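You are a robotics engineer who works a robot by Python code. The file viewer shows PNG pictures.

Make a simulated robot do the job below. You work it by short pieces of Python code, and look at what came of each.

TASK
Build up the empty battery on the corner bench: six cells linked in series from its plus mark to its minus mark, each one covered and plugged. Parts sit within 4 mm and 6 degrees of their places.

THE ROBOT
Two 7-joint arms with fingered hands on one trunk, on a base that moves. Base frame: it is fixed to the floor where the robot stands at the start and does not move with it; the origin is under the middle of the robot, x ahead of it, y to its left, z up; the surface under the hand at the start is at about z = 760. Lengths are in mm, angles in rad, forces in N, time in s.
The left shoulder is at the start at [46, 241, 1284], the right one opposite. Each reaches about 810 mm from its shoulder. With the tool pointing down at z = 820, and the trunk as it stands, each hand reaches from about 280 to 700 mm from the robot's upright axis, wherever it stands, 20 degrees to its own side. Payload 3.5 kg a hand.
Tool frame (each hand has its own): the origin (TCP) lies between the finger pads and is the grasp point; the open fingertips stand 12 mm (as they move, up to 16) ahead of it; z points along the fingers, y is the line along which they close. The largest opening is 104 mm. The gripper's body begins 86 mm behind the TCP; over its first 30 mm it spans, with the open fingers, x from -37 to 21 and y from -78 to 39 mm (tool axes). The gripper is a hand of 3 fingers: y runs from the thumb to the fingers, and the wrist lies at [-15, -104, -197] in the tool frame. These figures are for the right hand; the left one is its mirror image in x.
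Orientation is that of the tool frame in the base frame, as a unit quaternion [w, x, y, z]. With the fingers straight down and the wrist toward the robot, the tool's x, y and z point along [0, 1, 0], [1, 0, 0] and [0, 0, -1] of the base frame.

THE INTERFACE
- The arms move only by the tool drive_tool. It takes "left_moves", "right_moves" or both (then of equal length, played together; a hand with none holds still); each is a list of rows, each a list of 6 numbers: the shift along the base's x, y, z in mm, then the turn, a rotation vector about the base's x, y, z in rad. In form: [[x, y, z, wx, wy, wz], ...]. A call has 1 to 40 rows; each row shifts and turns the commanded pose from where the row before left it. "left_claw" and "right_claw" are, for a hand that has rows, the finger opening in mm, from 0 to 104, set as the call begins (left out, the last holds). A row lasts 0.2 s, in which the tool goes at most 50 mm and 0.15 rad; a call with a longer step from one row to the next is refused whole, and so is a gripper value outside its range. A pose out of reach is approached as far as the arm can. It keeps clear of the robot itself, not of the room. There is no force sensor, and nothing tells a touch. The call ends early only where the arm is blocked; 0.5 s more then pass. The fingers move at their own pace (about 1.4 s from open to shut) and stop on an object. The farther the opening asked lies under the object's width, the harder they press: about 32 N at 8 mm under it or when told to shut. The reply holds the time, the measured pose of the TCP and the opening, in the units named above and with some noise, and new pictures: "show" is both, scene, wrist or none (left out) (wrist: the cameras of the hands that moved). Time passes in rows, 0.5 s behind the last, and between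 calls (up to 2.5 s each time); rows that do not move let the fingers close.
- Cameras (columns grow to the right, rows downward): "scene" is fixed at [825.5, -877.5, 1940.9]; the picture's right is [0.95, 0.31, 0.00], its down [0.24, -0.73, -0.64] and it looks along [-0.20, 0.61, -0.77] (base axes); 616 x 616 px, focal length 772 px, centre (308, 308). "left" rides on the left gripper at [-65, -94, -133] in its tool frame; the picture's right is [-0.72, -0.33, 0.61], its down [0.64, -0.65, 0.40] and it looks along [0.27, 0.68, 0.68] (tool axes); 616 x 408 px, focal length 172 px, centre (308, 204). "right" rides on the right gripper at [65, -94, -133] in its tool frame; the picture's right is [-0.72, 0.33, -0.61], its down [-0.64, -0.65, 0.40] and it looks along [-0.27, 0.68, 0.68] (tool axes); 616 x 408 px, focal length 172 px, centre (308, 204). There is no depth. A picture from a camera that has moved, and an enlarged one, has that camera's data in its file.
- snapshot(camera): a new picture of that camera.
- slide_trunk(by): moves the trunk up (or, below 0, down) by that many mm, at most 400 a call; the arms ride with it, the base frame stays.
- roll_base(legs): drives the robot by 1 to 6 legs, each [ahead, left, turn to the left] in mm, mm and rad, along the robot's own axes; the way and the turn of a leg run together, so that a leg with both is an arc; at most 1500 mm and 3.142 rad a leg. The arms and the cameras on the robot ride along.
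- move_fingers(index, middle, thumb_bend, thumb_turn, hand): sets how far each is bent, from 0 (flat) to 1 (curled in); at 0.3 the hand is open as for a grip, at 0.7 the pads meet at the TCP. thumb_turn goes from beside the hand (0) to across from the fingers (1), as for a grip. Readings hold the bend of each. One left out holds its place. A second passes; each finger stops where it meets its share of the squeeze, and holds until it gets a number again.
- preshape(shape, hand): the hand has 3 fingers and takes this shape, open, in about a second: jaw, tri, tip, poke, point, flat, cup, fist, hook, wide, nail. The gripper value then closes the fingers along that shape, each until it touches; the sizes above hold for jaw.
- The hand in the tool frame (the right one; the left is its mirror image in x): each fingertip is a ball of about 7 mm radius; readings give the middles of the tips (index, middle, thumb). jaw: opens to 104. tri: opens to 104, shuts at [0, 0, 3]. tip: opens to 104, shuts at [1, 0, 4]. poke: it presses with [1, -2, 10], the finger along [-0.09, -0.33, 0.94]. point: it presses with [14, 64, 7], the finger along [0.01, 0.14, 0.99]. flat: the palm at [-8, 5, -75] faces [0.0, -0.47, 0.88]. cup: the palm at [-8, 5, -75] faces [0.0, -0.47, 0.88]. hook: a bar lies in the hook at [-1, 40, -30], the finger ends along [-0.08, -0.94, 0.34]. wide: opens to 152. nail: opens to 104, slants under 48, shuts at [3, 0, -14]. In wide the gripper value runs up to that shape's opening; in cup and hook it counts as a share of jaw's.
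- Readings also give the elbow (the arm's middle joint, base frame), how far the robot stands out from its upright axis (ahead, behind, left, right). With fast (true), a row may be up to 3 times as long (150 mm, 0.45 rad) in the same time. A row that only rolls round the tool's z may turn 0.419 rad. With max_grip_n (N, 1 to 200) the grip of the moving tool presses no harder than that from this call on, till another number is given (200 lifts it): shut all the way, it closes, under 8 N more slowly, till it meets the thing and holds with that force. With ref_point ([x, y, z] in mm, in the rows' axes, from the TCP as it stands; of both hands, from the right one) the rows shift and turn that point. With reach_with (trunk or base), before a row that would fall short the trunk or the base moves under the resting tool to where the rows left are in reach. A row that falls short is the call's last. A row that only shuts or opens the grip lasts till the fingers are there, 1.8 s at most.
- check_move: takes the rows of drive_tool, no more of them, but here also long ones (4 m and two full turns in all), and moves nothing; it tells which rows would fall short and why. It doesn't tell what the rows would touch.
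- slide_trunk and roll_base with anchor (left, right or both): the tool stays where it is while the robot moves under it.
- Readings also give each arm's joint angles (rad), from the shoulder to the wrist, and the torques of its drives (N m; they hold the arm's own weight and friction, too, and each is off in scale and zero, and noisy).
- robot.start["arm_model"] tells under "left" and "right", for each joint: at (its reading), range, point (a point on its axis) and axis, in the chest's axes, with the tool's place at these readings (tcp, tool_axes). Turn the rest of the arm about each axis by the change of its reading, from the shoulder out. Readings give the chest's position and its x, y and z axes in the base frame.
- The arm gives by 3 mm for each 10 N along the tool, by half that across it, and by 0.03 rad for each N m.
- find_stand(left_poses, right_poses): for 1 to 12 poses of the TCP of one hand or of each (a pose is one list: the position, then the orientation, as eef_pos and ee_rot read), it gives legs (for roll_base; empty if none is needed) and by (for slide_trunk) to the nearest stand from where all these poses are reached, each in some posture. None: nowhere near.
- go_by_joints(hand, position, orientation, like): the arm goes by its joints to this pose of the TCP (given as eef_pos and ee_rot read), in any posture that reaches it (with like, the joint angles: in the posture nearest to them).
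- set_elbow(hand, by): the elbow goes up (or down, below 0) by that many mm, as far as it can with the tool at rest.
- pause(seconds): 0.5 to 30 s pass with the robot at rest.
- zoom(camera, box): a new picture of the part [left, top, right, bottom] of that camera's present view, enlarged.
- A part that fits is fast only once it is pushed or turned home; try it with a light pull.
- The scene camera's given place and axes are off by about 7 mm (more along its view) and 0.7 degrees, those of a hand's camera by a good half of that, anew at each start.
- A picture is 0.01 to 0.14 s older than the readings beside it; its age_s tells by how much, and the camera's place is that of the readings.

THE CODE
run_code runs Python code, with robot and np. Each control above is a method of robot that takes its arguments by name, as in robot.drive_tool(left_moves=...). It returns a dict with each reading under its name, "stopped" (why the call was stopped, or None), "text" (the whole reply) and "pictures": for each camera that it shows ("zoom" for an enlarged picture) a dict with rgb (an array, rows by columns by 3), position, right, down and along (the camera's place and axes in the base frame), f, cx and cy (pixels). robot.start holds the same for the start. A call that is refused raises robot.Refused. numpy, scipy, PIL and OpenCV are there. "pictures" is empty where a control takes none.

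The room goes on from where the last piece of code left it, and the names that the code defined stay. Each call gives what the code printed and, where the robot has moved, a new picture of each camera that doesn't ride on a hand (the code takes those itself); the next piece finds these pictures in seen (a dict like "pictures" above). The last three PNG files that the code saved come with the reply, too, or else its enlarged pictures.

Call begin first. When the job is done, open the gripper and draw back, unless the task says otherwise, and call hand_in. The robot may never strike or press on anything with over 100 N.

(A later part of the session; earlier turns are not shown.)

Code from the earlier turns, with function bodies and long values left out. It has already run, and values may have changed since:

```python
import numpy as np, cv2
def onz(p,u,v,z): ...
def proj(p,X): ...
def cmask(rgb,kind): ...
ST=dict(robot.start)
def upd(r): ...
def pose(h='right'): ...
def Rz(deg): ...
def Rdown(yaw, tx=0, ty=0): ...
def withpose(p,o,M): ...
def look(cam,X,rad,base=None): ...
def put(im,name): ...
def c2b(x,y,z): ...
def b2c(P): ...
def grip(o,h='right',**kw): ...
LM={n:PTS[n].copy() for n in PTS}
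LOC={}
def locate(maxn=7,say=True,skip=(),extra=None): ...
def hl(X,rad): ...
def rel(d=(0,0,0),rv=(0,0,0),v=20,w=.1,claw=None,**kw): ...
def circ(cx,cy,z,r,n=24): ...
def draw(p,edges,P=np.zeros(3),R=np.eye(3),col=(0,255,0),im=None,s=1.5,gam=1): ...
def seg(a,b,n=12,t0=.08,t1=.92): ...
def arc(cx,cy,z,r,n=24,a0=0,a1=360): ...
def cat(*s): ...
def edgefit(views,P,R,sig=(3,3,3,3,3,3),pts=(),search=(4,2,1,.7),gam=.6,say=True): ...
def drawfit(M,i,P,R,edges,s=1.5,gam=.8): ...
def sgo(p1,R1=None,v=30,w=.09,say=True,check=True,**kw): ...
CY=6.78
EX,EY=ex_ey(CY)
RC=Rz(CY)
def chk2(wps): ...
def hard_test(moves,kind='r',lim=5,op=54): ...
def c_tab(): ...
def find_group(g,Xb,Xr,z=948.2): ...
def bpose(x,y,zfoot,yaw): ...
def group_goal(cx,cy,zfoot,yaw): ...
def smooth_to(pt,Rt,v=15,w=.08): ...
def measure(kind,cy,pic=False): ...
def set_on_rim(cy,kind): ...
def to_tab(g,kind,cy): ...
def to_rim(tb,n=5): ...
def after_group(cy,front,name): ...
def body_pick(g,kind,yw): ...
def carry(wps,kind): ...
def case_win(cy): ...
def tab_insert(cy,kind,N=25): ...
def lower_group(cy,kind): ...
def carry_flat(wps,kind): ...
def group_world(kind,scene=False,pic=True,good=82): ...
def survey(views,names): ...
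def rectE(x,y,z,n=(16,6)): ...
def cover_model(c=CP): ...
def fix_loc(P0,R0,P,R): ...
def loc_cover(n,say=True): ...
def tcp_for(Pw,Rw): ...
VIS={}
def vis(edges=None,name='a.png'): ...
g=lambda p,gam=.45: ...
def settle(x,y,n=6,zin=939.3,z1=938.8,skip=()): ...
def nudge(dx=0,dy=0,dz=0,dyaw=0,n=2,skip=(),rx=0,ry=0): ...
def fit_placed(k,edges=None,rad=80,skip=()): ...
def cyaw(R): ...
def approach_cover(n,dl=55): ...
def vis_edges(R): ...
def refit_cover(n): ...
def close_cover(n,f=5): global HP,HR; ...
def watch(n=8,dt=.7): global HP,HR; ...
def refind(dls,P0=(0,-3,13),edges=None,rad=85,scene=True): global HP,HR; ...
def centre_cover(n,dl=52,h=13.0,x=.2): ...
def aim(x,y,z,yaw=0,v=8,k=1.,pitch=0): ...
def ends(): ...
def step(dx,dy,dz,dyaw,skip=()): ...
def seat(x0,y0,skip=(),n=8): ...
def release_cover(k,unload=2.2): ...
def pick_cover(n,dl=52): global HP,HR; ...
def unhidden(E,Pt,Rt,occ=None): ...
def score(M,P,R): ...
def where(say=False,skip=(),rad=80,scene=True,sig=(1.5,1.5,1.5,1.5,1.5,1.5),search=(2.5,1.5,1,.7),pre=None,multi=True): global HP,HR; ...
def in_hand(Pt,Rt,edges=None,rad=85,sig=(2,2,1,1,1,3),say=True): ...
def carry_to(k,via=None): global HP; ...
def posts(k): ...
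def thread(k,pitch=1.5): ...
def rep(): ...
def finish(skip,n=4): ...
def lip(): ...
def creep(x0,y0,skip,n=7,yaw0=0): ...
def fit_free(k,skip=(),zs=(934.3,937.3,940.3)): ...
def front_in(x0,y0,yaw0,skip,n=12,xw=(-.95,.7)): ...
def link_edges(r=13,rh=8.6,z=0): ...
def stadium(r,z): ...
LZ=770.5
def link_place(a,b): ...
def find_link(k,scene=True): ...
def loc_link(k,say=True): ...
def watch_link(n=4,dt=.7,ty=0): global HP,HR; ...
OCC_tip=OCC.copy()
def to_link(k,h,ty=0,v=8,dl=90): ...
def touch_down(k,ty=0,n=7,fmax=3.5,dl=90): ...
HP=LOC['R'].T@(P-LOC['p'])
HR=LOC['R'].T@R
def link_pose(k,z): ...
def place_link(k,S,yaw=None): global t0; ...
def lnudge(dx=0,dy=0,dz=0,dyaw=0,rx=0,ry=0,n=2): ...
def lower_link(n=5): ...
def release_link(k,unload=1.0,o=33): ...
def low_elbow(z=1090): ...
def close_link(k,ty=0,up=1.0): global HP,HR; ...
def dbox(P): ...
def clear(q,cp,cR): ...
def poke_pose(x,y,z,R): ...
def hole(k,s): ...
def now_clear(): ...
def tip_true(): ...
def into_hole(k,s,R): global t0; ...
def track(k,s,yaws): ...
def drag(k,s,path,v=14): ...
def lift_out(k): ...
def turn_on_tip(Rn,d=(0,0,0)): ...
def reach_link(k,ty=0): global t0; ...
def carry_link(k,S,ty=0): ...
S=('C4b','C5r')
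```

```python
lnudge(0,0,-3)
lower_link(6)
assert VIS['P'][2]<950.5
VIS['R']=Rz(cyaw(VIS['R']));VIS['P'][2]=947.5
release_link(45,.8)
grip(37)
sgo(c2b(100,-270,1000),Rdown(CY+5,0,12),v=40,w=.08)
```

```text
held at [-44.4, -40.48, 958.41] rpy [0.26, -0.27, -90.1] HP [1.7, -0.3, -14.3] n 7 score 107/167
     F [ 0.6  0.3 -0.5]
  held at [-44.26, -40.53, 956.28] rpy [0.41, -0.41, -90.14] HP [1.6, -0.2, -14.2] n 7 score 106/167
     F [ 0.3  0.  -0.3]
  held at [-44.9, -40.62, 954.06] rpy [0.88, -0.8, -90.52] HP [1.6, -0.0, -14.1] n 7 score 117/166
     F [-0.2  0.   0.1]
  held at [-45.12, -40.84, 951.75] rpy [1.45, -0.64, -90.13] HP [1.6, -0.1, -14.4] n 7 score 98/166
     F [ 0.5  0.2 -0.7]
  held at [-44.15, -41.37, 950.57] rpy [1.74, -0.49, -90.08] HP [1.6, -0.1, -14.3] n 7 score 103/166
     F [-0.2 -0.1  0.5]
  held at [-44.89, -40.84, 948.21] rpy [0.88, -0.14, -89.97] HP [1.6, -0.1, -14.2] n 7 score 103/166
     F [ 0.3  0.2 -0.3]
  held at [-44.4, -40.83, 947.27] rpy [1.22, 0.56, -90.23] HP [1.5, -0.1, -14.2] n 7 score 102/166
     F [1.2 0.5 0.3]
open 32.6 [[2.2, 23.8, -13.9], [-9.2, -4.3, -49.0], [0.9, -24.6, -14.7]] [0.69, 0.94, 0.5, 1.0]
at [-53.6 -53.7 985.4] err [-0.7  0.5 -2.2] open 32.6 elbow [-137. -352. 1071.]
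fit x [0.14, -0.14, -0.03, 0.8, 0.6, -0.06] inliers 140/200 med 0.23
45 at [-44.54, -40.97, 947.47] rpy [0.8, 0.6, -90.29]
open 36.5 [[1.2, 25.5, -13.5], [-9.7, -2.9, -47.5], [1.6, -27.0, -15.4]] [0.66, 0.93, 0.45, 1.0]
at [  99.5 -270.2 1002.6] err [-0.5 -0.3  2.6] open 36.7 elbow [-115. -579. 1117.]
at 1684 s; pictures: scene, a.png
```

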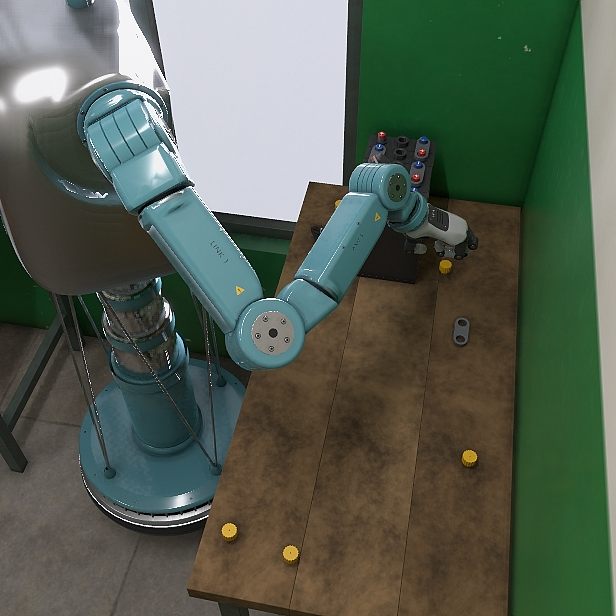

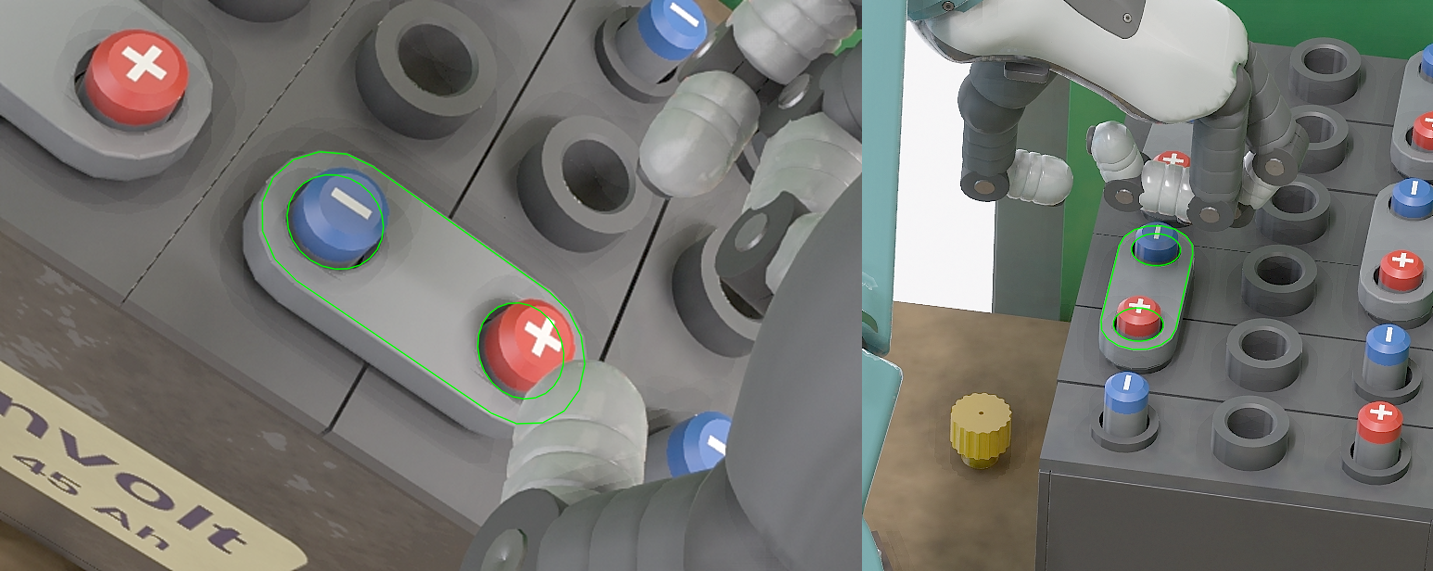

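```python
reach_link(1,12)
assert LOC['p'][2]-LZ<-15.8
close_link(1,12,.6)
assert HP[2]<-14.5
sgo(pose()[0]+RC@[0,-25,40],v=15)
S=('C5b','C6r');carry_link(56,S,12);place_link(56,S,-88.3)
```

```text
at [ 168.4 -232.1  900.9] err [-0.2  0.3  0.4] open 36.7 elbow [-112. -504. 1080.]
q [0.52, 0.62, -0.5, 1.53, 0.28, -1.18, 1.12] {'upper': (348, 332), 'fore': (163, 163), 'hand': (114, 64), 'cam': (95, 184)}
at [ 168.  -232.8  811.4] err [-0.5 -0.4  0.9] open 36.7 elbow [-129. -480. 1063.]
q [0.49, 0.52, -0.55, 1.25, 0.18, -0.9, 1.15] {'upper': (325, 349), 'fore': (122, 166), 'hand': (110, 66), 'cam': (42, 188)}
link 1 score 68 [ 168.9 -231.3  770.5] -90.4
link in tool [-5.4  1.3 38.8] TCP above top 39.1 x [-0.  -0.6  0.4] score 56 65
link in tool [-1.7 -1.8  3. ] TCP above top 3.3 x [-0.8 -0.1 -0.3] score 61 74
link in tool [  1.7  -1.4 -12.2] TCP above top -12.3 x [-0.9 -0.7 -0.2] score 54 67
link in tool [  1.9  -1.4 -13.4] TCP above top -13.5 x [-0.7 -0.8 -0.1] score 54 66
   F [-0.8 -0.5  1.2]
link in tool [  1.9  -0.2 -15. ] TCP above top -15.1 x [-0.9 -1.  -0.2] score 51 60
   F [-0.1  0.  -0.1]
link in tool [  2.2  -0.8 -16. ] TCP above top -16.1 x [-0.7 -0.7 -0.1] score 52 59
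   F [-0.1  0.  -0.1]
link in tool [  2.9  -0.9 -16.6] TCP above top -16.9 x [-0.4 -0.9  0.1] score 51 61
   F [ 0.1 -0.6  1.1]
link in tool [  2.7  -1.  -16.8] TCP above top -17.0 x [-0.3 -0.7  0. ] score 51 61
   F [-2.  -2.   5.2]
q [0.54, 0.41, -0.57, 0.94, 0.12, -0.69, 1.14] {'upper': (291, 353), 'fore': (114, 163), 'hand': (107, 64), 'cam': (38, 185)}
link in tool [  2.4  -0.9 -17.2] TCP above top -17.3 x [-0.3 -0.8  0.1] score 50 59
open 28.1 [[1.7, 19.1, -14.5], [-9.5, -3.8, -48.0], [2.0, -22.2, -15.0]] [0.71, 0.93, 0.5, 1.0]
[  2.7  -1.4 -16.5] [1.6 0.3 0.6] 56 22.9 [1.7, 19.1, -14.5] [2.0, -20.3, -14.1]
[  2.5  -0.7 -15.9] [2.3 0.9 1.4] 56 23.1 [1.7, 19.1, -14.5] [2.0, -20.3, -14.1]
[  2.6  -0.8 -15.3] [2.3 1.2 0.9] 56 22.6 [1.6, 19.0, -12.6] [2.0, -20.3, -14.1]
[  2.8  -0.7 -15.2] [ 2.7  1.7 -0.1] 59 22.2 [2.3, 17.5, -13.5] [2.9, -19.3, -14.7]
[  2.8  -0.7 -15.2] [2.7 1.7 0.1] 61 22.2 [2.3, 17.5, -13.5] [2.9, -19.3, -14.7]
[  2.9  -0.7 -15.2] [2.5 1.7 0.2] 60 22.2 [2.3, 17.5, -13.5] [2.9, -19.3, -14.7]
at [ 169.2 -253.7  804.4] err [ 0.2 -0.2  1.1] open 22.2 elbow [-131. -498. 1067.]
at [  79.6 -269.5  989.1] err [-0.4  0.5 -0.9] open 22.4 elbow [-123. -588. 1114.]
q [0.34, 0.89, -0.39, 2.11, 0.46, -1.43, 1.21] {'upper': (431, 343), 'fore': (261, 247), 'hand': (153, 151), 'cam': (198, 279)}
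[  2.9  -0.8 -15.3] [2.9 1.8 0.3] 60 22.4 [2.3, 17.5, -13.5] [2.9, -19.3, -14.7]
3 every row is in reach
at [ 40.9 -80.5 975. ] err [-1.1 -1.2  0.6] open 22.4 elbow [-109. -388. 1081.]
q [0.74, 0.31, -0.74, 1.7, 0.16, -1.67, 1.29] {'upper': (244, 329), 'fore': (157, 242), 'hand': (35, 185), 'cam': (153, 167)}
  held at [42.39, -81.53, 988.93] rpy [-0.98, -0.33, -87.86] HP [2.4, -0.2, -14.2] n 7 score 113/167
  held at [42.39, -81.49, 988.87] rpy [-0.2, -0.44, -87.64] HP [2.4, -0.1, -14.1] n 7 score 115/167
  held at [42.57, -79.82, 972.66] rpy [-0.63, -0.51, -86.07] HP [1.9, 0.0, -14.2] n 7 score 118/167
  held at [42.16, -79.19, 967.92] rpy [0.01, -0.28, -87.97] HP [1.9, 0.0, -14.1] n 7 score 111/166
  held at [42.2, -79.18, 960.99] rpy [-0.78, -0.68, -89.36] HP [2.0, 0.4, -13.7] n 7 score 105/166
[ 1.   0.6 -1.2]
at 1716 s; pictures: scene, a.png
```

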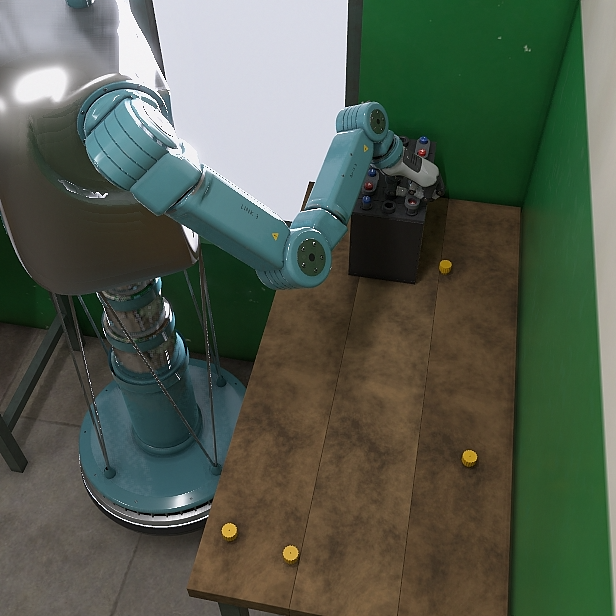

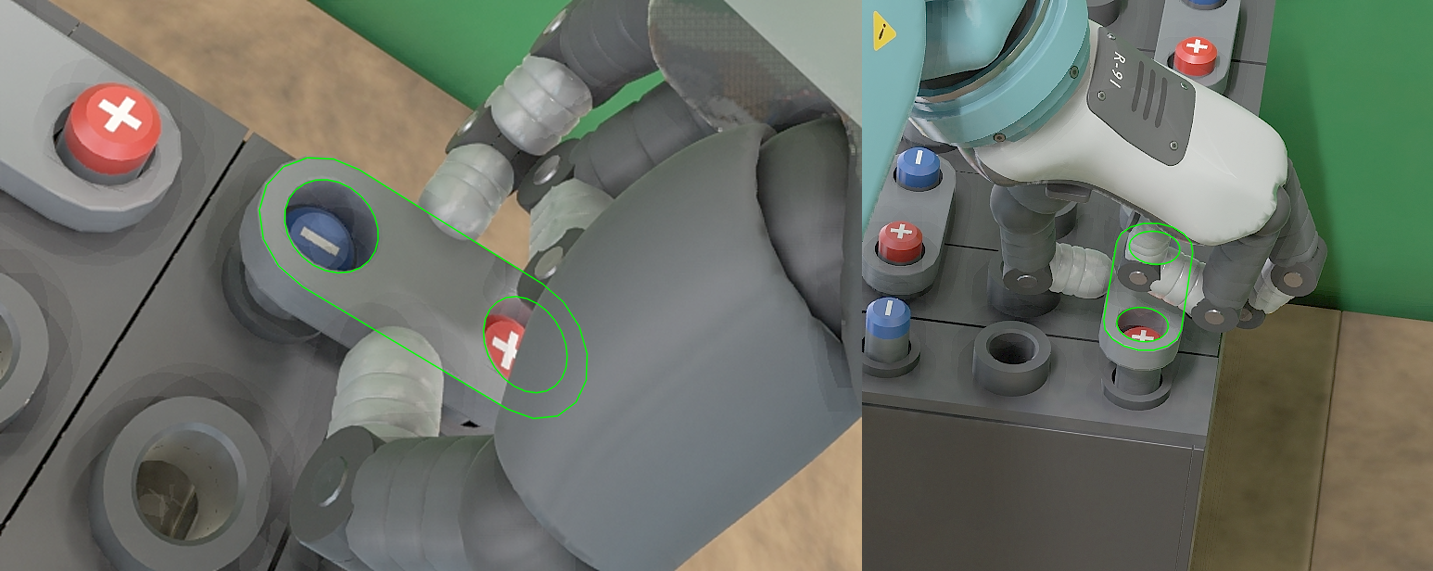

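```python
lnudge(0,0,-3)
lower_link(6)
assert VIS['P'][2]<950.5
VIS['R']=Rz(cyaw(VIS['R']));VIS['P'][2]=947.5
release_link(56,.8)
sgo(c2b(-30,-230,1000),Rdown(CY+30),v=35,w=.08)
upd(robot.preshape(shape='tip',hand='right'));grip(36,max_grip_n=7);OCC=OCC_tip
locate();put(draw(hl(c2b(0,0,940),150),[],s=2,gam=.7),'b.png')
X=LM['PCy'];print(b2c(X))
sgo(X+RC@[15,-35,35],Rdown(CY+45),v=30);now_clear();locate()
pz=hl(X-[0,0,10],25);ps=look('scene',X-[0,0,10],25)
put(np.hstack([cv2.resize(pz['rgb'],None,fx=616/408,fy=616/408)[:616],cv2.resize(ps['rgb'][154:462,154:462],(616,616),interpolation=cv2.INTER_CUBIC)]),'c.png')
```

```text
held at [42.32, -79.03, 958.0] rpy [-1.3, -0.57, -89.88] HP [2.0, 0.4, -13.8] n 7 score 119/166
     F [ 0.4  0.  -0.3]
  held at [42.12, -78.69, 956.64] rpy [0.56, -0.39, -90.22] HP [2.4, -0.3, -14.1] n 7 score 103/166
     F [ 0.7  0.3 -0.4]
  held at [41.9, -78.82, 953.91] rpy [0.31, -2.5, -89.78] HP [2.5, -0.3, -14.1] n 7 score 117/167
     F [ 1.4  0.2 -0.8]
  held at [42.04, -78.68, 952.7] rpy [0.55, -1.82, -89.87] HP [2.5, -0.3, -14.1] n 7 score 111/166
     F [ 0.8  0.1 -0.5]
  held at [42.1, -78.75, 949.91] rpy [0.94, -1.64, -89.85] HP [2.4, -0.2, -14.2] n 7 score 112/167
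     F [ 0.4  0.  -0.6]
  held at [41.66, -79.24, 948.41] rpy [0.61, 0.08, -88.67] HP [1.9, 0.0, -14.3] n 7 score 96/167
     F [ 0.7  0.2 -0.8]
  held at [41.92, -79.13, 947.88] rpy [0.73, 1.06, -89.31] HP [1.9, -0.1, -14.5] n 7 score 99/166
     F [0.6 0.3 2.8]
open 31.8 [[2.1, 23.3, -14.9], [-8.0, -3.9, -49.6], [2.2, -23.8, -15.1]] [0.7, 0.94, 0.5, 1.0]
at [ 32.8 -91.3 987.3] err [1.2 0.1 0. ] open 32.6 elbow [-111. -397. 1077.]
fit x [0.01, -0.16, -0.02, 0.8, 0.52, -0.16] inliers 128/200 med 0.24
56 at [41.76, -79.15, 947.48] rpy [0.8, 0.52, -89.47]
at [ -30.6 -230.6 1000.3] err [-0.6 -0.7  0.3] open 32.6 elbow [-110. -563. 1111.]
open 33.8 [[0.1, 24.7, 4.1], [-9.1, -4.2, -47.4], [0.1, -25.3, 3.1]] [0.55, 0.93, 0.57, 1.0]
loc [ -31.8 -231.4  999.5] vs reading [-1.2 -1.3 -0.8] marks C6b:0.1 C5r:0.1 C4b:0.1 C6r:0.1 C5b:0.1 C3r:0.1 C4r:0.1
[-152.2 -153.4  784.6]
at [-137.8 -187.8  819. ] err [-0.7  0.5 -0.6] open 33.8 elbow [-187. -548. 1045.]
q [0.19, 0.65, -1.02, 2.06, -0.1, -1.17, 1.0] {'upper': (396, 406), 'fore': (160, 381), 'hand': (54, 303), 'cam': (189, 341)}
loc [-138.4 -188.7  820.5] vs reading [-0.5 -0.9  1.5] marks PCy:1.1 C6b:0.4 C5r:0.0 C4b:0.1 C6r:0.7 C5b:0.2 C2b:0.1
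at 1739 s; pictures: scene, a.png, b.png, c.png
```

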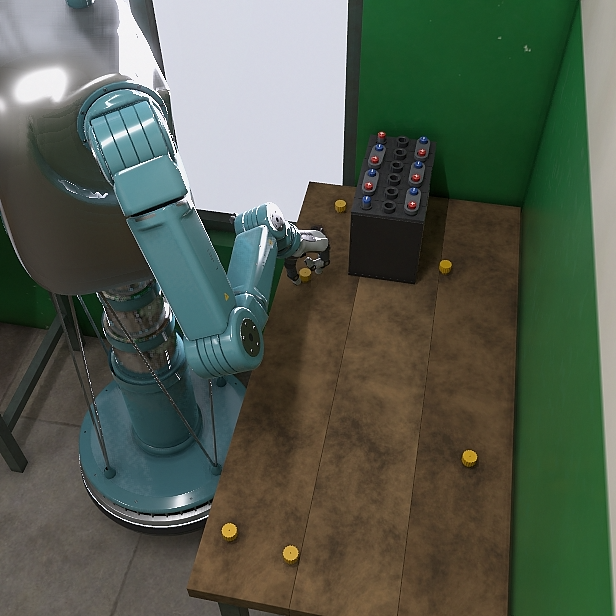

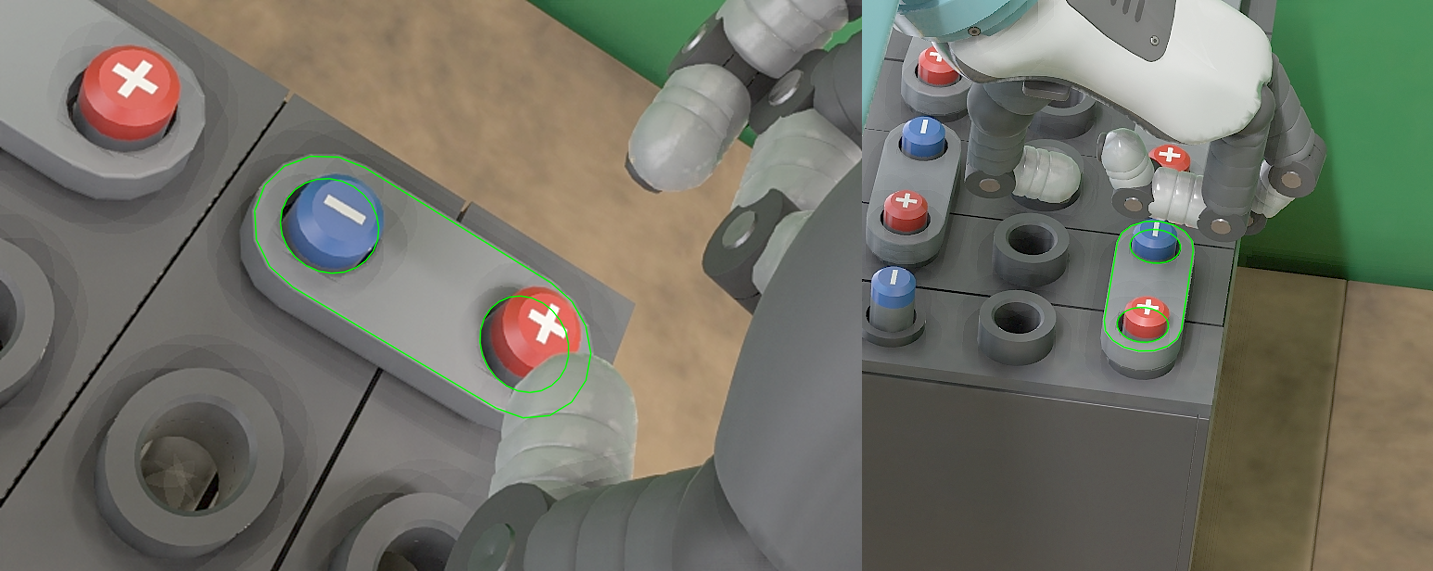

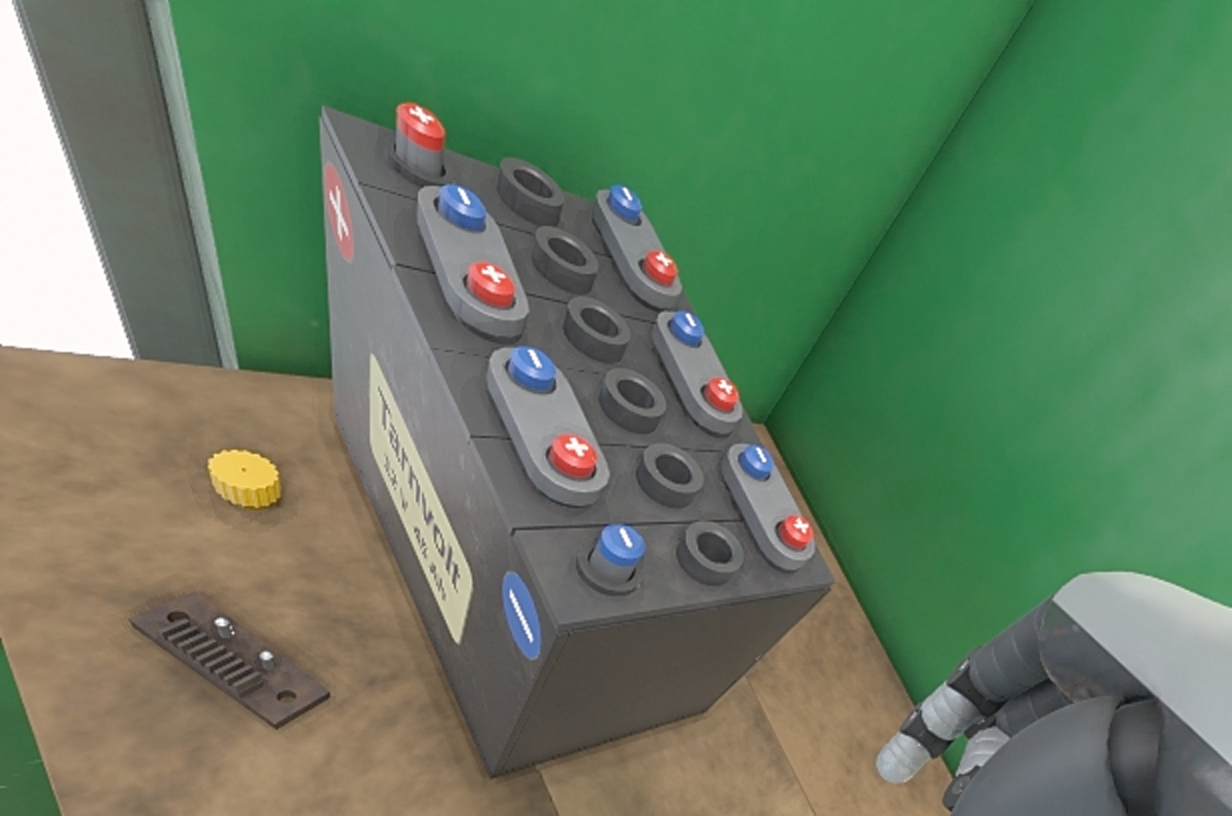

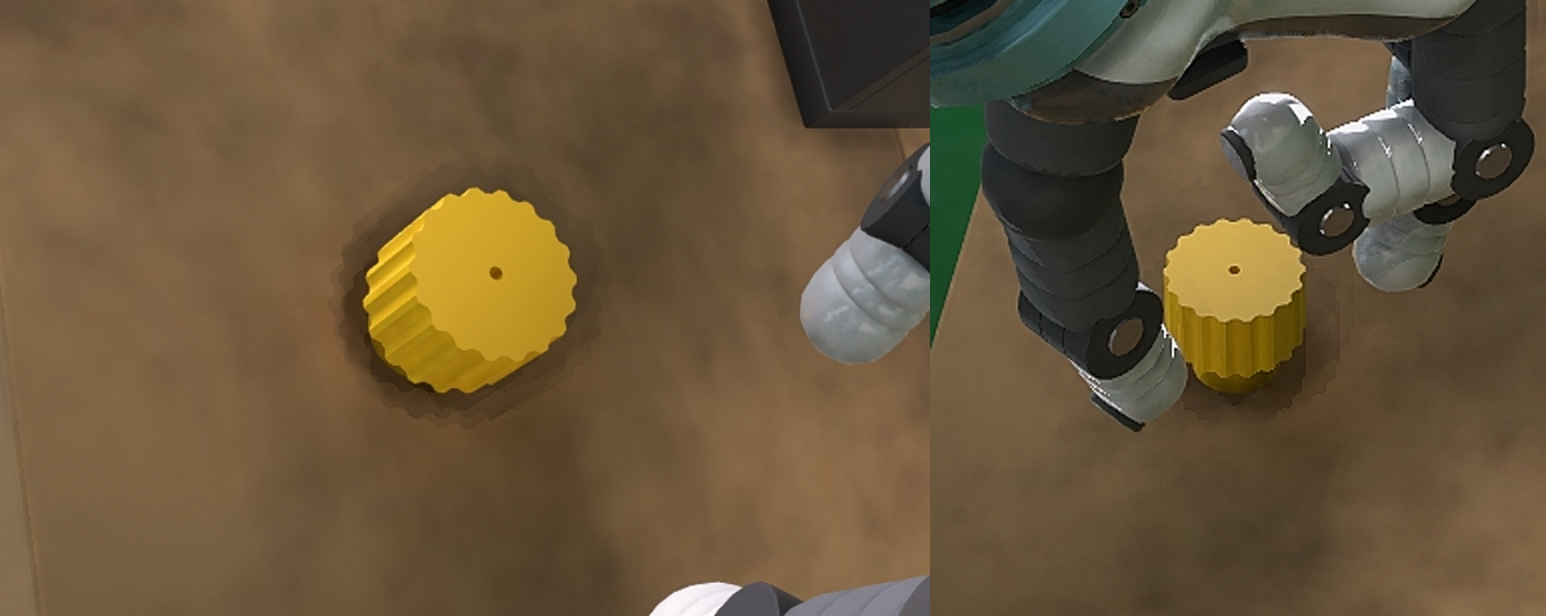

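```python
PG=dict(r=11.75,rs=12.05,h=15.,rb=7.3,H=24.)
def plug_edges(P,R,cam):
    c=R.T@(cam-P);a=np.degrees(np.arctan2(c[1],c[0]));g=PG;E=[arc(0,0,0,g['r'],36)]
    u=np.array([-np.sin(np.radians(a)),np.cos(np.radians(a)),0])
    for s in (1,-1): E.append(seg(s*g['rs']*u,s*g['rs']*u-[0,0,g['h']],8,.1,.9))
    E.append(arc(0,0,-g['h'],g['r'],18,a-75,a+75))
    S_=cat(arc(0,0,-g['H'],g['rb'],14,a-85,a+85),*[seg(s*g['rb']*u-[0,0,g['h']],s*g['rb']*u-[0,0,g['H']],8,.1,.95) for s in (1,-1)])
    X,D=S_;t=(-g['h']-X[:,2])/(c[2]-X[:,2]);Q=X+t[:,None]*(c-X);m=np.hypot(Q[:,0],Q[:,1])>g['rs']+.7
    E.append((X[m],D[m]));return cat(*E)
PD=circ(0,0,0,12)+circ(0,0,-15,12)+circ(0,0,-24,7.3)+[(np.zeros(3),np.array([0,0,-24.]))]
def vent(p,X,tol=2.5):
    sc=p['f']/((X-p['position'])@p['along']);u,v=proj(p,X);w=int(tol*sc+1.5*sc)
    g=cv2.GaussianBlur(p['rgb'][...,1].astype(np.float32),(0,0),max(.6,.2*sc));k=int(3.2*sc)|1
    bh=cv2.morphologyEx(g,cv2.MORPH_BLACKHAT,cv2.getStructuringElement(cv2.MORPH_ELLIPSE,(k,k)))
    yy,xx=np.mgrid[:g.shape[0],:g.shape[1]];bh[np.hypot(xx+.5-u,yy+.5-v)>w]=0
    ym=cv2.morphologyEx(cmask(p['rgb'],'y').astype(np.uint8),cv2.MORPH_CLOSE,np.ones((k,k),np.uint8));bh*=cv2.erode(ym,np.ones((k,k),np.uint8))
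    if bh.max()<25: return None
    j=np.unravel_index(bh.argmax(),bh.shape);W=np.clip(bh-.5*bh.max(),0,None)*(np.hypot(xx-j[1],yy-j[0])<1.4*sc)
    return np.array([(W*xx).sum()/W.sum()+.5,(W*yy).sum()/W.sum()+.5])
def fit_plug(P,R,scene=True,sig=(1.5,1.5,1.5,3,3,.01),tol=2.5,say=True,skip_stub=False):
    ph=hl(P-R@[0,0,8],24);pics=[ph]+([look('scene',P,25)] if scene else [])
    pts=[(p,np.zeros(3),uv) for p in pics for uv in [vent(p,P,tol)] if uv is not None]
    for it in range(2):
        views=[]
        for p in pics:
            E=plug_edges(P,R,p['position'])
            if skip_stub: m=E[0][:,2]>-15.1;E=(E[0][m],E[1][m])
            if p is ph: E=unhidden(E,LOC['R'].T@(P-LOC['p']),LOC['R'].T@R)
            views.append((p,E))
        P,R,x,M=edgefit(views,P,R,sig=sig,pts=pts,search=(2.5,1.5,1) if it==0 else (1.2,1),gam=.7,say=False)
    VIS.update(M=M,P=P,R=R)
    if say: print('  plug top',b2c(P).round(2).tolist(),'foot',b2c(P+R@[0,0,-24]).round(2).tolist(),'tilt',(np.degrees(RC.T@R[:,2])[:2]).round(1),'vents',len(pts),'score %d/%d'%(score(M,P,R),sum(len(v[1][0]) for v in views)))
    return P,R
def visp(name='a.png'):
    M=VIS['M'];A=drawfit(M,0,VIS['P'],VIS['R'],PD,s=1.5,gam=.7)
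    if len(M)>1:
        B=drawfit(M,1,VIS['P'],VIS['R'],PD,s=3,gam=.7);B=B[618:1230,618:1230];A=np.hstack([A[:612],B])
    put(A,name)
Pp,Rp=fit_plug(LM['PCy'],np.eye(3));visp()
for key,vals in dict(r=(11.5,11.75,12),rs=(11.9,12.1,12.3),h=(14,15,16),H=(23,24,25),rb=(7,7.3,7.6)).items():
    o=PG[key]
    for v in vals: PG[key]=v;print(key,v,end='');fit_plug(LM['PCy'],np.eye(3),sig=(1.5,1.5,1.5,.05,.05,.01))
    PG[key]=o
```

```text
plug top [-152.23, -152.51, 784.03] foot [-152.7, -152.03, 760.04] tilt [ 1.1 -1.1] vents 2 score 89/150
r 11.5  plug top [-152.27, -152.47, 783.98] foot [-152.27, -152.46, 759.98] tilt [ 0. -0.] vents 2 score 86/150
r 11.75  plug top [-152.26, -152.44, 783.97] foot [-152.26, -152.44, 759.97] tilt [ 0. -0.] vents 2 score 86/150
r 12  plug top [-152.26, -152.45, 783.96] foot [-152.27, -152.44, 759.96] tilt [ 0. -0.] vents 2 score 71/150
rs 11.9  plug top [-152.24, -152.5, 784.01] foot [-152.24, -152.5, 760.01] tilt [ 0. -0.] vents 2 score 77/150
rs 12.1  plug top [-152.25, -152.44, 783.96] foot [-152.25, -152.44, 759.96] tilt [ 0. -0.] vents 2 score 86/150
rs 12.3  plug top [-152.2, -152.48, 783.97] foot [-152.2, -152.48, 759.97] tilt [-0. -0.] vents 2 score 70/150
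h 14  plug top [-152.25, -152.44, 783.92] foot [-152.25, -152.43, 759.92] tilt [ 0. -0.] vents 2 score 98/154
h 15  plug top [-152.26, -152.44, 783.96] foot [-152.26, -152.43, 759.96] tilt [ 0. -0.] vents 2 score 86/150
h 16  plug top [-152.25, -152.44, 783.93] foot [-152.25, -152.44, 759.93] tilt [ 0. -0.] vents 2 score 74/148
H 23  plug top [-152.25, -152.44, 783.93] foot [-152.26, -152.44, 759.93] tilt [ 0. -0.] vents 2 score 86/148
H 24  plug top [-152.26, -152.44, 783.97] foot [-152.26, -152.44, 759.97] tilt [ 0. -0.] vents 2 score 86/150
H 25  plug top [-152.26, -152.44, 783.97] foot [-152.26, -152.44, 759.97] tilt [ 0. -0.] vents 2 score 83/154
rb 7  plug top [-152.27, -152.45, 783.98] foot [-152.28, -152.44, 759.98] tilt [ 0. -0.] vents 2 score 90/150
rb 7.3  plug top [-152.26, -152.44, 783.97] foot [-152.26, -152.44, 759.97] tilt [ 0. -0.] vents 2 score 86/150
rb 7.6  plug top [-152.26, -152.44, 783.97] foot [-152.26, -152.44, 759.97] tilt [ 0. -0.] vents 2 score 83/150
at 1739 s; pictures: a.png
```

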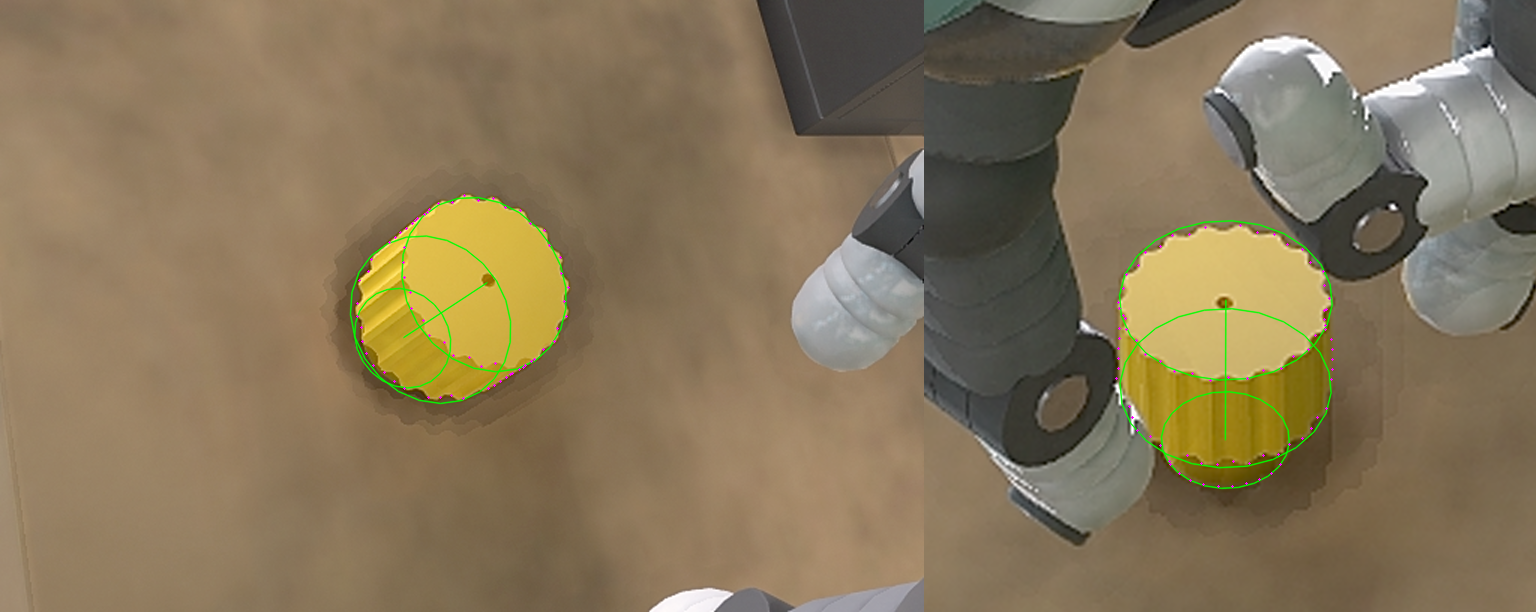

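```python
PG.update(r=11.6,rs=12.05,h=14.,rb=7.1,H=24.);PD=circ(0,0,0,12)+circ(0,0,-14,12)+circ(0,0,-24,7.1)+[(np.zeros(3),np.array([0,0,-24.]))]
PZ=784.5
PLG={n:LM.get('P%sy'%n,None) for n in 'ABCDEF'}
def loc_plug(n,tol=3):
    """hand pose relative to the standing plug n (vent ray + known height)"""
    P0=PLG[n];locate(say=False,skip=('P%sy'%n,))
    ph=hl(P0,24);uv=vent(ph,P0,tol);assert uv is not None
    P=onz(ph,*uv,P0[2]);d=P0-P
    LOC.update(o=LOC['o']+d,p=LOC['p']+d,b=withpose(LOC['b'],LOC['o']+d,LOC['M']))
    print('plug in tool',(LOC['R'].T@(P0-LOC['p'])).round(2),'shift',d.round(1),'n',LOC['n'])
PT=np.array([0.2,-0.2,-2.5])
def pick_plug(n,yaw):
    global HP,HR
    P0=PLG[n];Rg=Rdown(CY+yaw)
    sgo(P0+[0,0,40]-Rg@[12,12,0],Rg,v=25);now_clear()
    loc_plug(n,4)
    smooth_to(P0+[0,0,18]-Rg@PT,Rg,v=10,w=.05);loc_plug(n)
    smooth_to(P0-Rg@PT,Rg,v=5,w=.05);loc_plug(n)
    for i in range(4):
        e=LOC['R'].T@(P0-LOC['p'])-PT
        if np.hypot(*e[:2])<.5 and abs(e[2])<1: break
        rel(LOC['R']@e*.7,v=1);loc_plug(n)
    HP=LOC['R'].T@(P0-LOC['p']);HR=LOC['R'].T.copy()
    LM.pop('P%sy'%n,None)
    for o in (30,26,22): grip(o,max_grip_n=7)
    grip(0);upd(robot.pause(seconds=.5))
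    held_plug()
    rel((0,0,15),v=5);held_plug();upd(robot.pause(seconds=1.5));held_plug();visp()
def held_plug(skip=(),scene=True,sig=(1.5,1.5,1.5,3,3,.01),**kw):
    global HP,HR
    locate(say=False,skip=skip)
    P,R=fit_plug(LOC['p']+LOC['R']@HP,LOC['R']@HR,scene=scene,sig=sig,**kw)
    HP=LOC['R'].T@(P-LOC['p']);HR=LOC['R'].T@R;print('     HP',HP.round(2),ST['right_fingertips'][0],ST['right_fingertips'][2])
    return P,R
PLG['C']=c2b(-152.25,-152.6,PZ)
pick_plug('C',42)
```

```text
at [-154.1 -170.1  824.6] err [-0.8 -0.7  0.1] open 33.8 elbow [-193. -529. 1032.]
q [0.2, 0.56, -1.04, 2.06, -0.15, -1.27, 1.04] {'upper': (378, 416), 'fore': (161, 360), 'hand': (53, 287), 'cam': (196, 316)}
plug in tool [12.9 13.8 41.5] shift [-0.3 -0.9  0. ] n 7
plug in tool [ 0.3 -0.3 15.3] shift [-0.8 -1.7  0. ] n 3
Traceback (most recent call last):
  File "code228", line 36, in <module>
    pick_plug('C',42)
    ~~~~~~~~~^^^^^^^^
  File "code228", line 18, in pick_plug
    smooth_to(P0-Rg@PT,Rg,v=5,w=.05);loc_plug(n)
                                     ~~~~~~~~^^^
  File "code228", line 7, in loc_plug
    ph=hl(P0,24);uv=vent(ph,P0,tol);assert uv is not None
                                           ^^^^^^^^^^^^^^
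AssertionError
at 1743 s; pictures: scene, 8178_zoom.png, 8179_zoom.png, 8180_zoom.png
```

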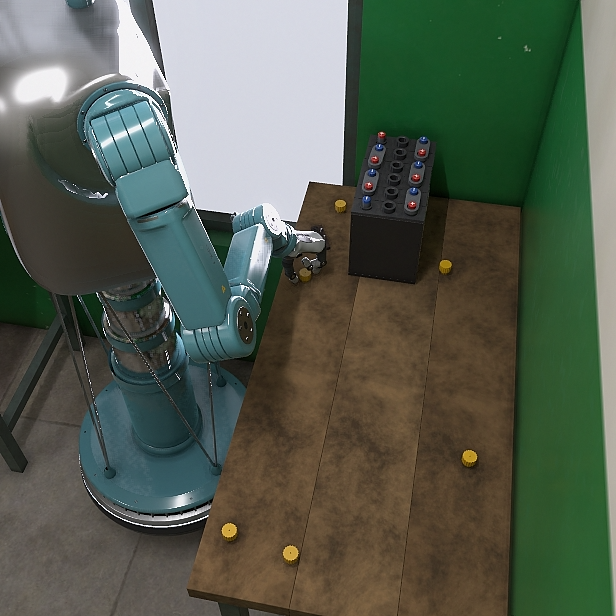

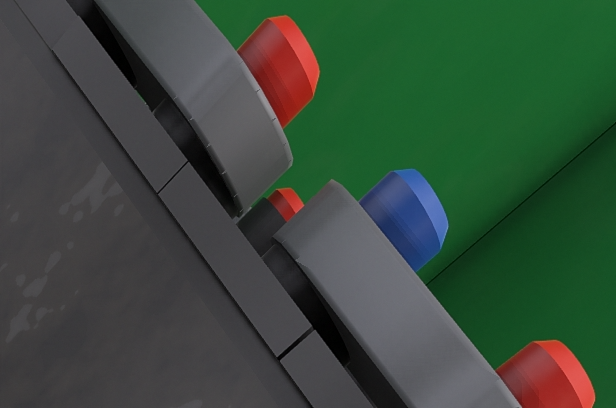

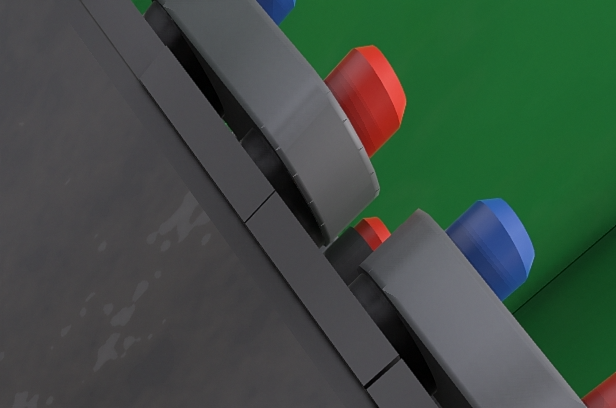

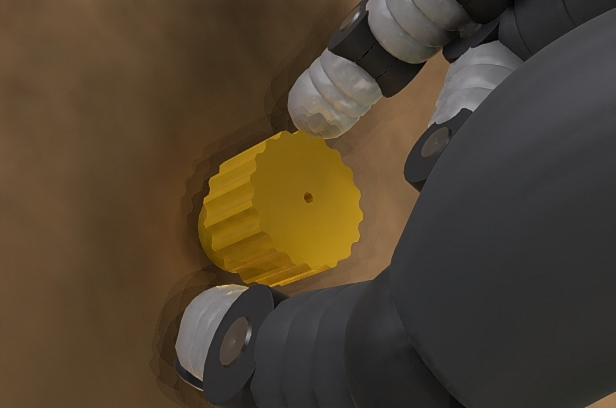

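```python
def ymask(rgb):
    f=cv2.GaussianBlur(rgb.astype(np.float32),(0,0),1);return ((f[...,2]<.42*f[...,1])&(f[...,1]>35)&(f[...,0]>f[...,1])&(f[...,1]>.6*f[...,0]))
def vent(p,X,tol=2.5):
    sc=p['f']/((X-p['position'])@p['along']);u,v=proj(p,X);w=int(tol*sc+1.5*sc)
    g=cv2.GaussianBlur(p['rgb'][...,1].astype(np.float32),(0,0),max(.6,.2*sc));k=int(3.2*sc)|1
    bh=cv2.morphologyEx(g,cv2.MORPH_BLACKHAT,cv2.getStructuringElement(cv2.MORPH_ELLIPSE,(k,k)));bh=bh/(g+bh+1)
    yy,xx=np.mgrid[:g.shape[0],:g.shape[1]];bh[np.hypot(xx+.5-u,yy+.5-v)>w]=0
    ym=cv2.morphologyEx(ymask(p['rgb']).astype(np.uint8),cv2.MORPH_CLOSE,np.ones((k,k),np.uint8));bh*=cv2.erode(ym,np.ones((k,k),np.uint8))
    if bh.max()<.15: return None
    j=np.unravel_index(bh.argmax(),bh.shape);W=np.clip(bh-.5*bh.max(),0,None)*(np.hypot(xx-j[1],yy-j[0])<1.4*sc)
    return np.array([(W*xx).sum()/W.sum()+.5,(W*yy).sum()/W.sum()+.5])
ALLC=tuple('C%d'%k for k in range(1,7))
def lowskip(): return ALLC if pose()[0][2]<835 else ()
def loc_plug(n,tol=3):
    P0=PLG[n];locate(say=False,skip=('P%sy'%n,)+lowskip())
    ph=hl(P0,24);uv=vent(ph,P0,tol);assert uv is not None
    P=onz(ph,*uv,P0[2]);d=P0-P
    LOC.update(o=LOC['o']+d,p=LOC['p']+d,b=withpose(LOC['b'],LOC['o']+d,LOC['M']))
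    print('plug in tool',(LOC['R'].T@(P0-LOC['p'])).round(2),'shift',d.round(1),'n',LOC['n'])
def grasp_plug(n):
    global HP,HR
    P0=PLG[n];loc_plug(n)
    for i in range(4):
        e=LOC['R'].T@(P0-LOC['p'])-PT
        if np.hypot(*e[:2])<.5 and abs(e[2])<1: break
        rel(LOC['R']@e*.7,v=1);loc_plug(n)
    HP=LOC['R'].T@(P0-LOC['p']);HR=LOC['R'].T.copy()
    LM.pop('P%sy'%n,None)
    for o in (30,26,22): grip(o,max_grip_n=7)
    grip(0);upd(robot.pause(seconds=.5))
    held_plug(lowskip())
    rel((0,0,15),v=5);held_plug(lowskip());upd(robot.pause(seconds=1.5));held_plug(lowskip());visp()
def pick_plug(n,yaw,ty=0):
    P0=PLG[n];Rg=Rdown(CY+yaw,0,ty)
    sgo(P0+[0,0,40]-Rg@[6,6,0],Rg,v=25);now_clear()
    loc_plug(n,4)
    smooth_to(P0+[0,0,18]-Rg@PT,Rg,v=10,w=.05);loc_plug(n)
    smooth_to(P0-Rg@PT,Rg,v=5,w=.05);now_clear()
    grasp_plug(n)
grasp_plug('C')
```

```text
plug in tool [ 1.3 -1.4 -4.5] shift [ 0.1 -0.5  0. ] n 1
plug in tool [ 0.3 -0.3 -2. ] shift [ 0.  -0.4  0. ] n 1
open 29.4 [[1.0, 20.5, 3.7], [-9.1, -4.2, -47.4], [-0.1, -23.1, 3.0]] [0.59, 0.93, 0.59, 1.0]
open 26.2 [[1.0, 20.5, 3.7], [-9.5, -4.0, -47.2], [-0.5, -21.6, 2.9]] [0.59, 0.93, 0.6, 1.0]
open 25.9 [[1.4, 17.0, 2.9], [-9.5, -4.2, -49.8], [1.1, -17.0, 2.3]] [0.63, 0.95, 0.61, 1.0]
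open 24.3 [[1.4, 17.0, 2.9], [-8.6, -3.1, -55.6], [-0.4, -16.5, 2.1]] [0.63, 0.99, 0.62, 1.0]
  plug top [-151.88, -152.21, 784.63] foot [-152.47, -152.16, 760.64] tilt [ 1.4 -0.1] vents 1 score 53/120
     HP [ 0.2  0.1 -2.4] [1.4, 17.0, 2.9] [-0.4, -16.5, 2.1]
  plug top [-151.44, -152.16, 799.57] foot [-151.81, -151.89, 775.58] tilt [ 0.9 -0.6] vents 1 score 67/120
     HP [ 0.2 -0.1 -2.6] [1.4, 17.0, 2.9] [-0.4, -16.5, 2.1]
  plug top [-151.89, -152.22, 799.73] foot [-152.22, -151.97, 775.74] tilt [ 0.8 -0.6] vents 1 score 64/120
     HP [ 0.2 -0.1 -2.5] [1.4, 17.0, 2.9] [-0.4, -16.5, 2.1]
at 1749 s; pictures: scene, a.png
```

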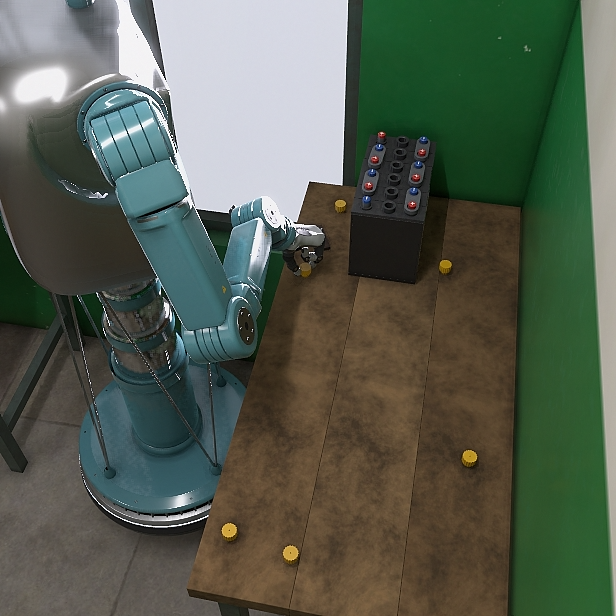

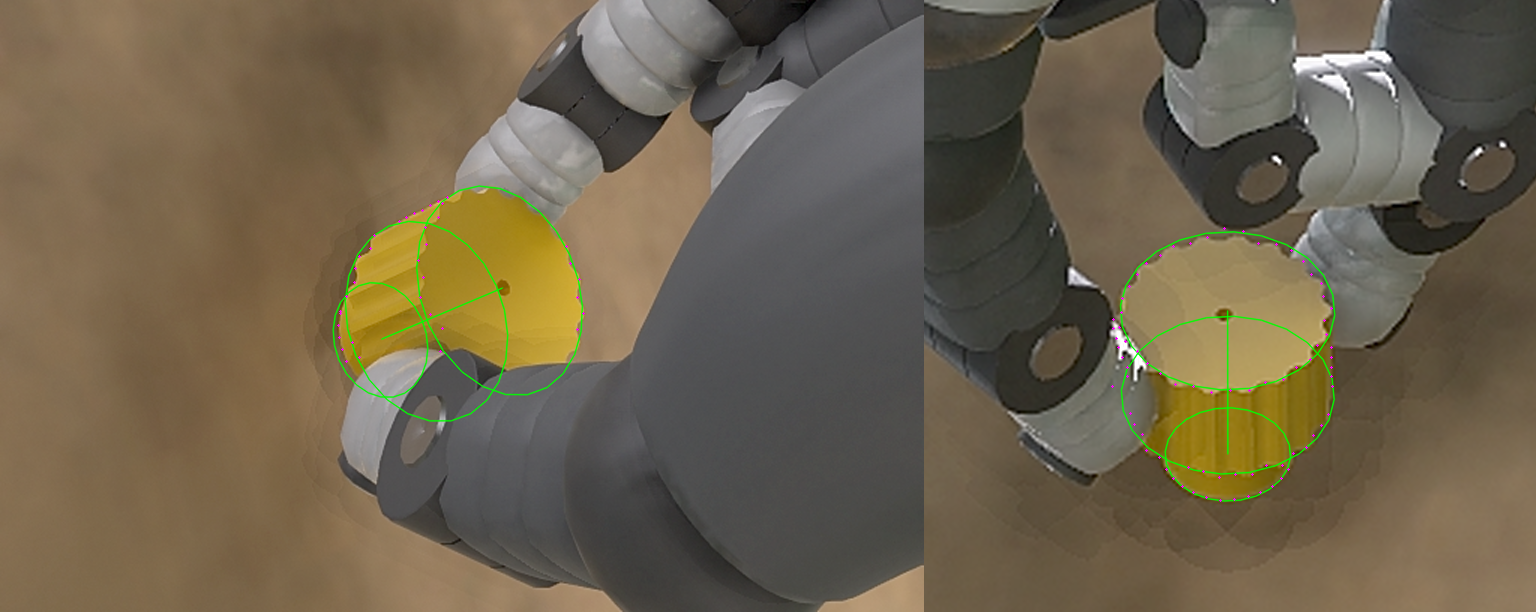

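```python
def ymask(rgb):
    f=cv2.GaussianBlur(rgb.astype(np.float32),(0,0),1);return ((f[...,2]<.78*f[...,1])&(f[...,1]>35)&(f[...,0]>f[...,1])&(f[...,1]>.6*f[...,0]))
HOLE={k:c2b(*xy,946.3) for k,xy in {1:(.58,100.45),2:(.68,60.15),3:(-.72,19.95),4:(-.75,-20.1),5:(-.68,-59.8),6:(0,-100.3)}.items()}
HE_=cat(arc(0,0,0,13,36),arc(0,0,0,8.4,30));HD=circ(0,0,0,13)+circ(0,0,0,8.4)+circ(0,0,-1,7.4)
def fit_hole(k):
    P0=HOLE[k];E=unhidden(HE_,LOC['R'].T@(P0-LOC['p']),LOC['R'].T)
    P,R,x,M=edgefit([(hl(P0,24),E),(look('scene',P0,25),HE_)],P0,np.eye(3),sig=(1,1,.15,.01,.01,.01),search=(1.5,1,.7),gam=.45,say=False)
    print('hole',k,b2c(P).round(2).tolist(),'moved',(RC.T@(P-P0)).round(2),'score',score(M,P,R),len(E[0])+len(HE_[0]));HOLE[k]=P
    A=drawfit(M,0,P,R,HD,s=1.5,gam=.5);B=drawfit(M,1,P,R,HD,s=3,gam=.5)[618:1230,618:1230];put(np.hstack([A[:612],B]),'b.png')
def over_hole(k,yaw=45,dy=0):
    Rg=Rdown(CY+yaw);sgo(HOLE[k]+[0,0,24+32]+dy*EY-Rg@HP,Rg,v=35,w=.08);now_clear();low_elbow(1120)
    held_plug();fit_hole(k)
sgo(c2b(-150,-180,1000),v=35);now_clear()
over_hole(1,40,-4);visp()
```

```text
Traceback (most recent call last):
  File "code230", line 13, in <module>
    sgo(c2b(-150,-180,1000),v=35);now_clear()
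    ~~~^^^^^^^^^^^^^^^^^^^^^^^^^^
  File "code36", line 11, in sgo
    if not t.startswith('every row'): raise Exception(t)
                                      ^^^^^^^^^^^^^^^^^^
Exception: right hand would fall short: row 3 (row 3: joint 4 at its end (1 is at the shoulder); short by 11.0 mm and 0.0 rad; the last pose is in reach with the trunk moved by 50.0 mm; with reach_with the robot looks for a place from which the rows are in reach)
right fingertips at the last pose, as now bent (base frame): [[481.0, 117.0, 996.0], [476.0, 96.0, 1057.0], [459.0, 90.0, 997.0]]
at 1749 s; pictures: scene
```

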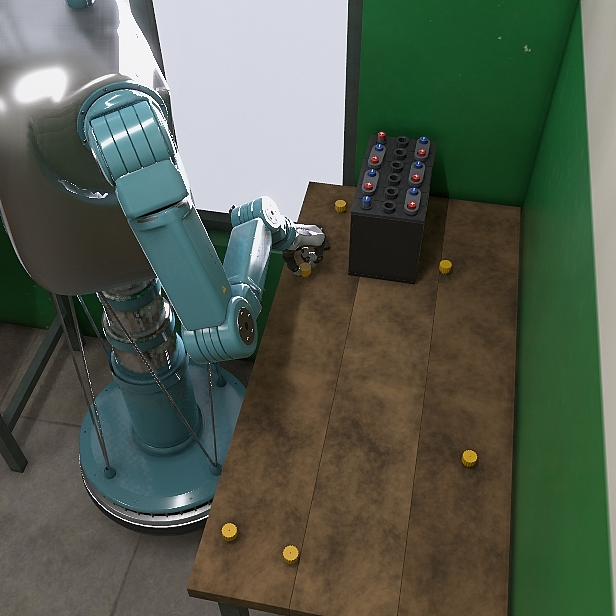

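```python
sgo(c2b(-150,-180,880),v=30);now_clear()
sgo(c2b(-50,-240,960),v=30);now_clear()
sgo(c2b(-30,-200,1015),v=30);now_clear()
over_hole(1,40,-4);visp()
```

```text
at [-150.7 -179.7  879.8] err [-0.7  0.2 -0.2] open 22.7 elbow [-184. -537. 1042.]
q [0.22, 0.61, -1.0, 2.26, -0.08, -1.42, 1.0] {'upper': (385, 404), 'fore': (189, 371), 'hand': (58, 297), 'cam': (207, 327)}
at [ -49.  -239.4  961.2] err [0.9 0.7 1.2] open 22.6 elbow [-120. -600. 1124.]
q [0.34, 0.97, -0.71, 2.38, 0.41, -1.34, 0.92] {'upper': (440, 345), 'fore': (239, 345), 'hand': (86, 280), 'cam': (202, 387)}
at [ -29.  -200.3 1013.9] err [ 1.  -0.2 -1.1] open 22.3 elbow [ -94. -546. 1119.]
q [0.57, 0.83, -0.69, 2.33, 0.55, -1.54, 0.85] {'upper': (399, 316), 'fore': (254, 323), 'hand': (93, 261), 'cam': (215, 347)}
at [  -1.1   96.3 1001.4] err [-1.9 -0.3  1.6] open 22.3 elbow [-117. -257. 1163.]
q [1.12, -0.06, -1.0, 1.06, 0.37, -1.31, 0.8] {'upper': (195, 337), 'fore': (175, 90), 'hand': (66, 20), 'cam': (173, 45)}
  plug top [-0.94, 94.95, 1002.25] foot [-1.61, 95.14, 978.26] tilt [ 1.6 -0.5] vents 2 score 72/126
     HP [-0.6  0.7 -1.4] [0.0, 16.8, 2.8] [1.7, -16.1, 1.9]
hole 1 [0.39, 99.85, 945.96] moved [-0.2 -0.6 -0.3] score 78 130
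at 1758 s; pictures: scene, b.png, a.png
```

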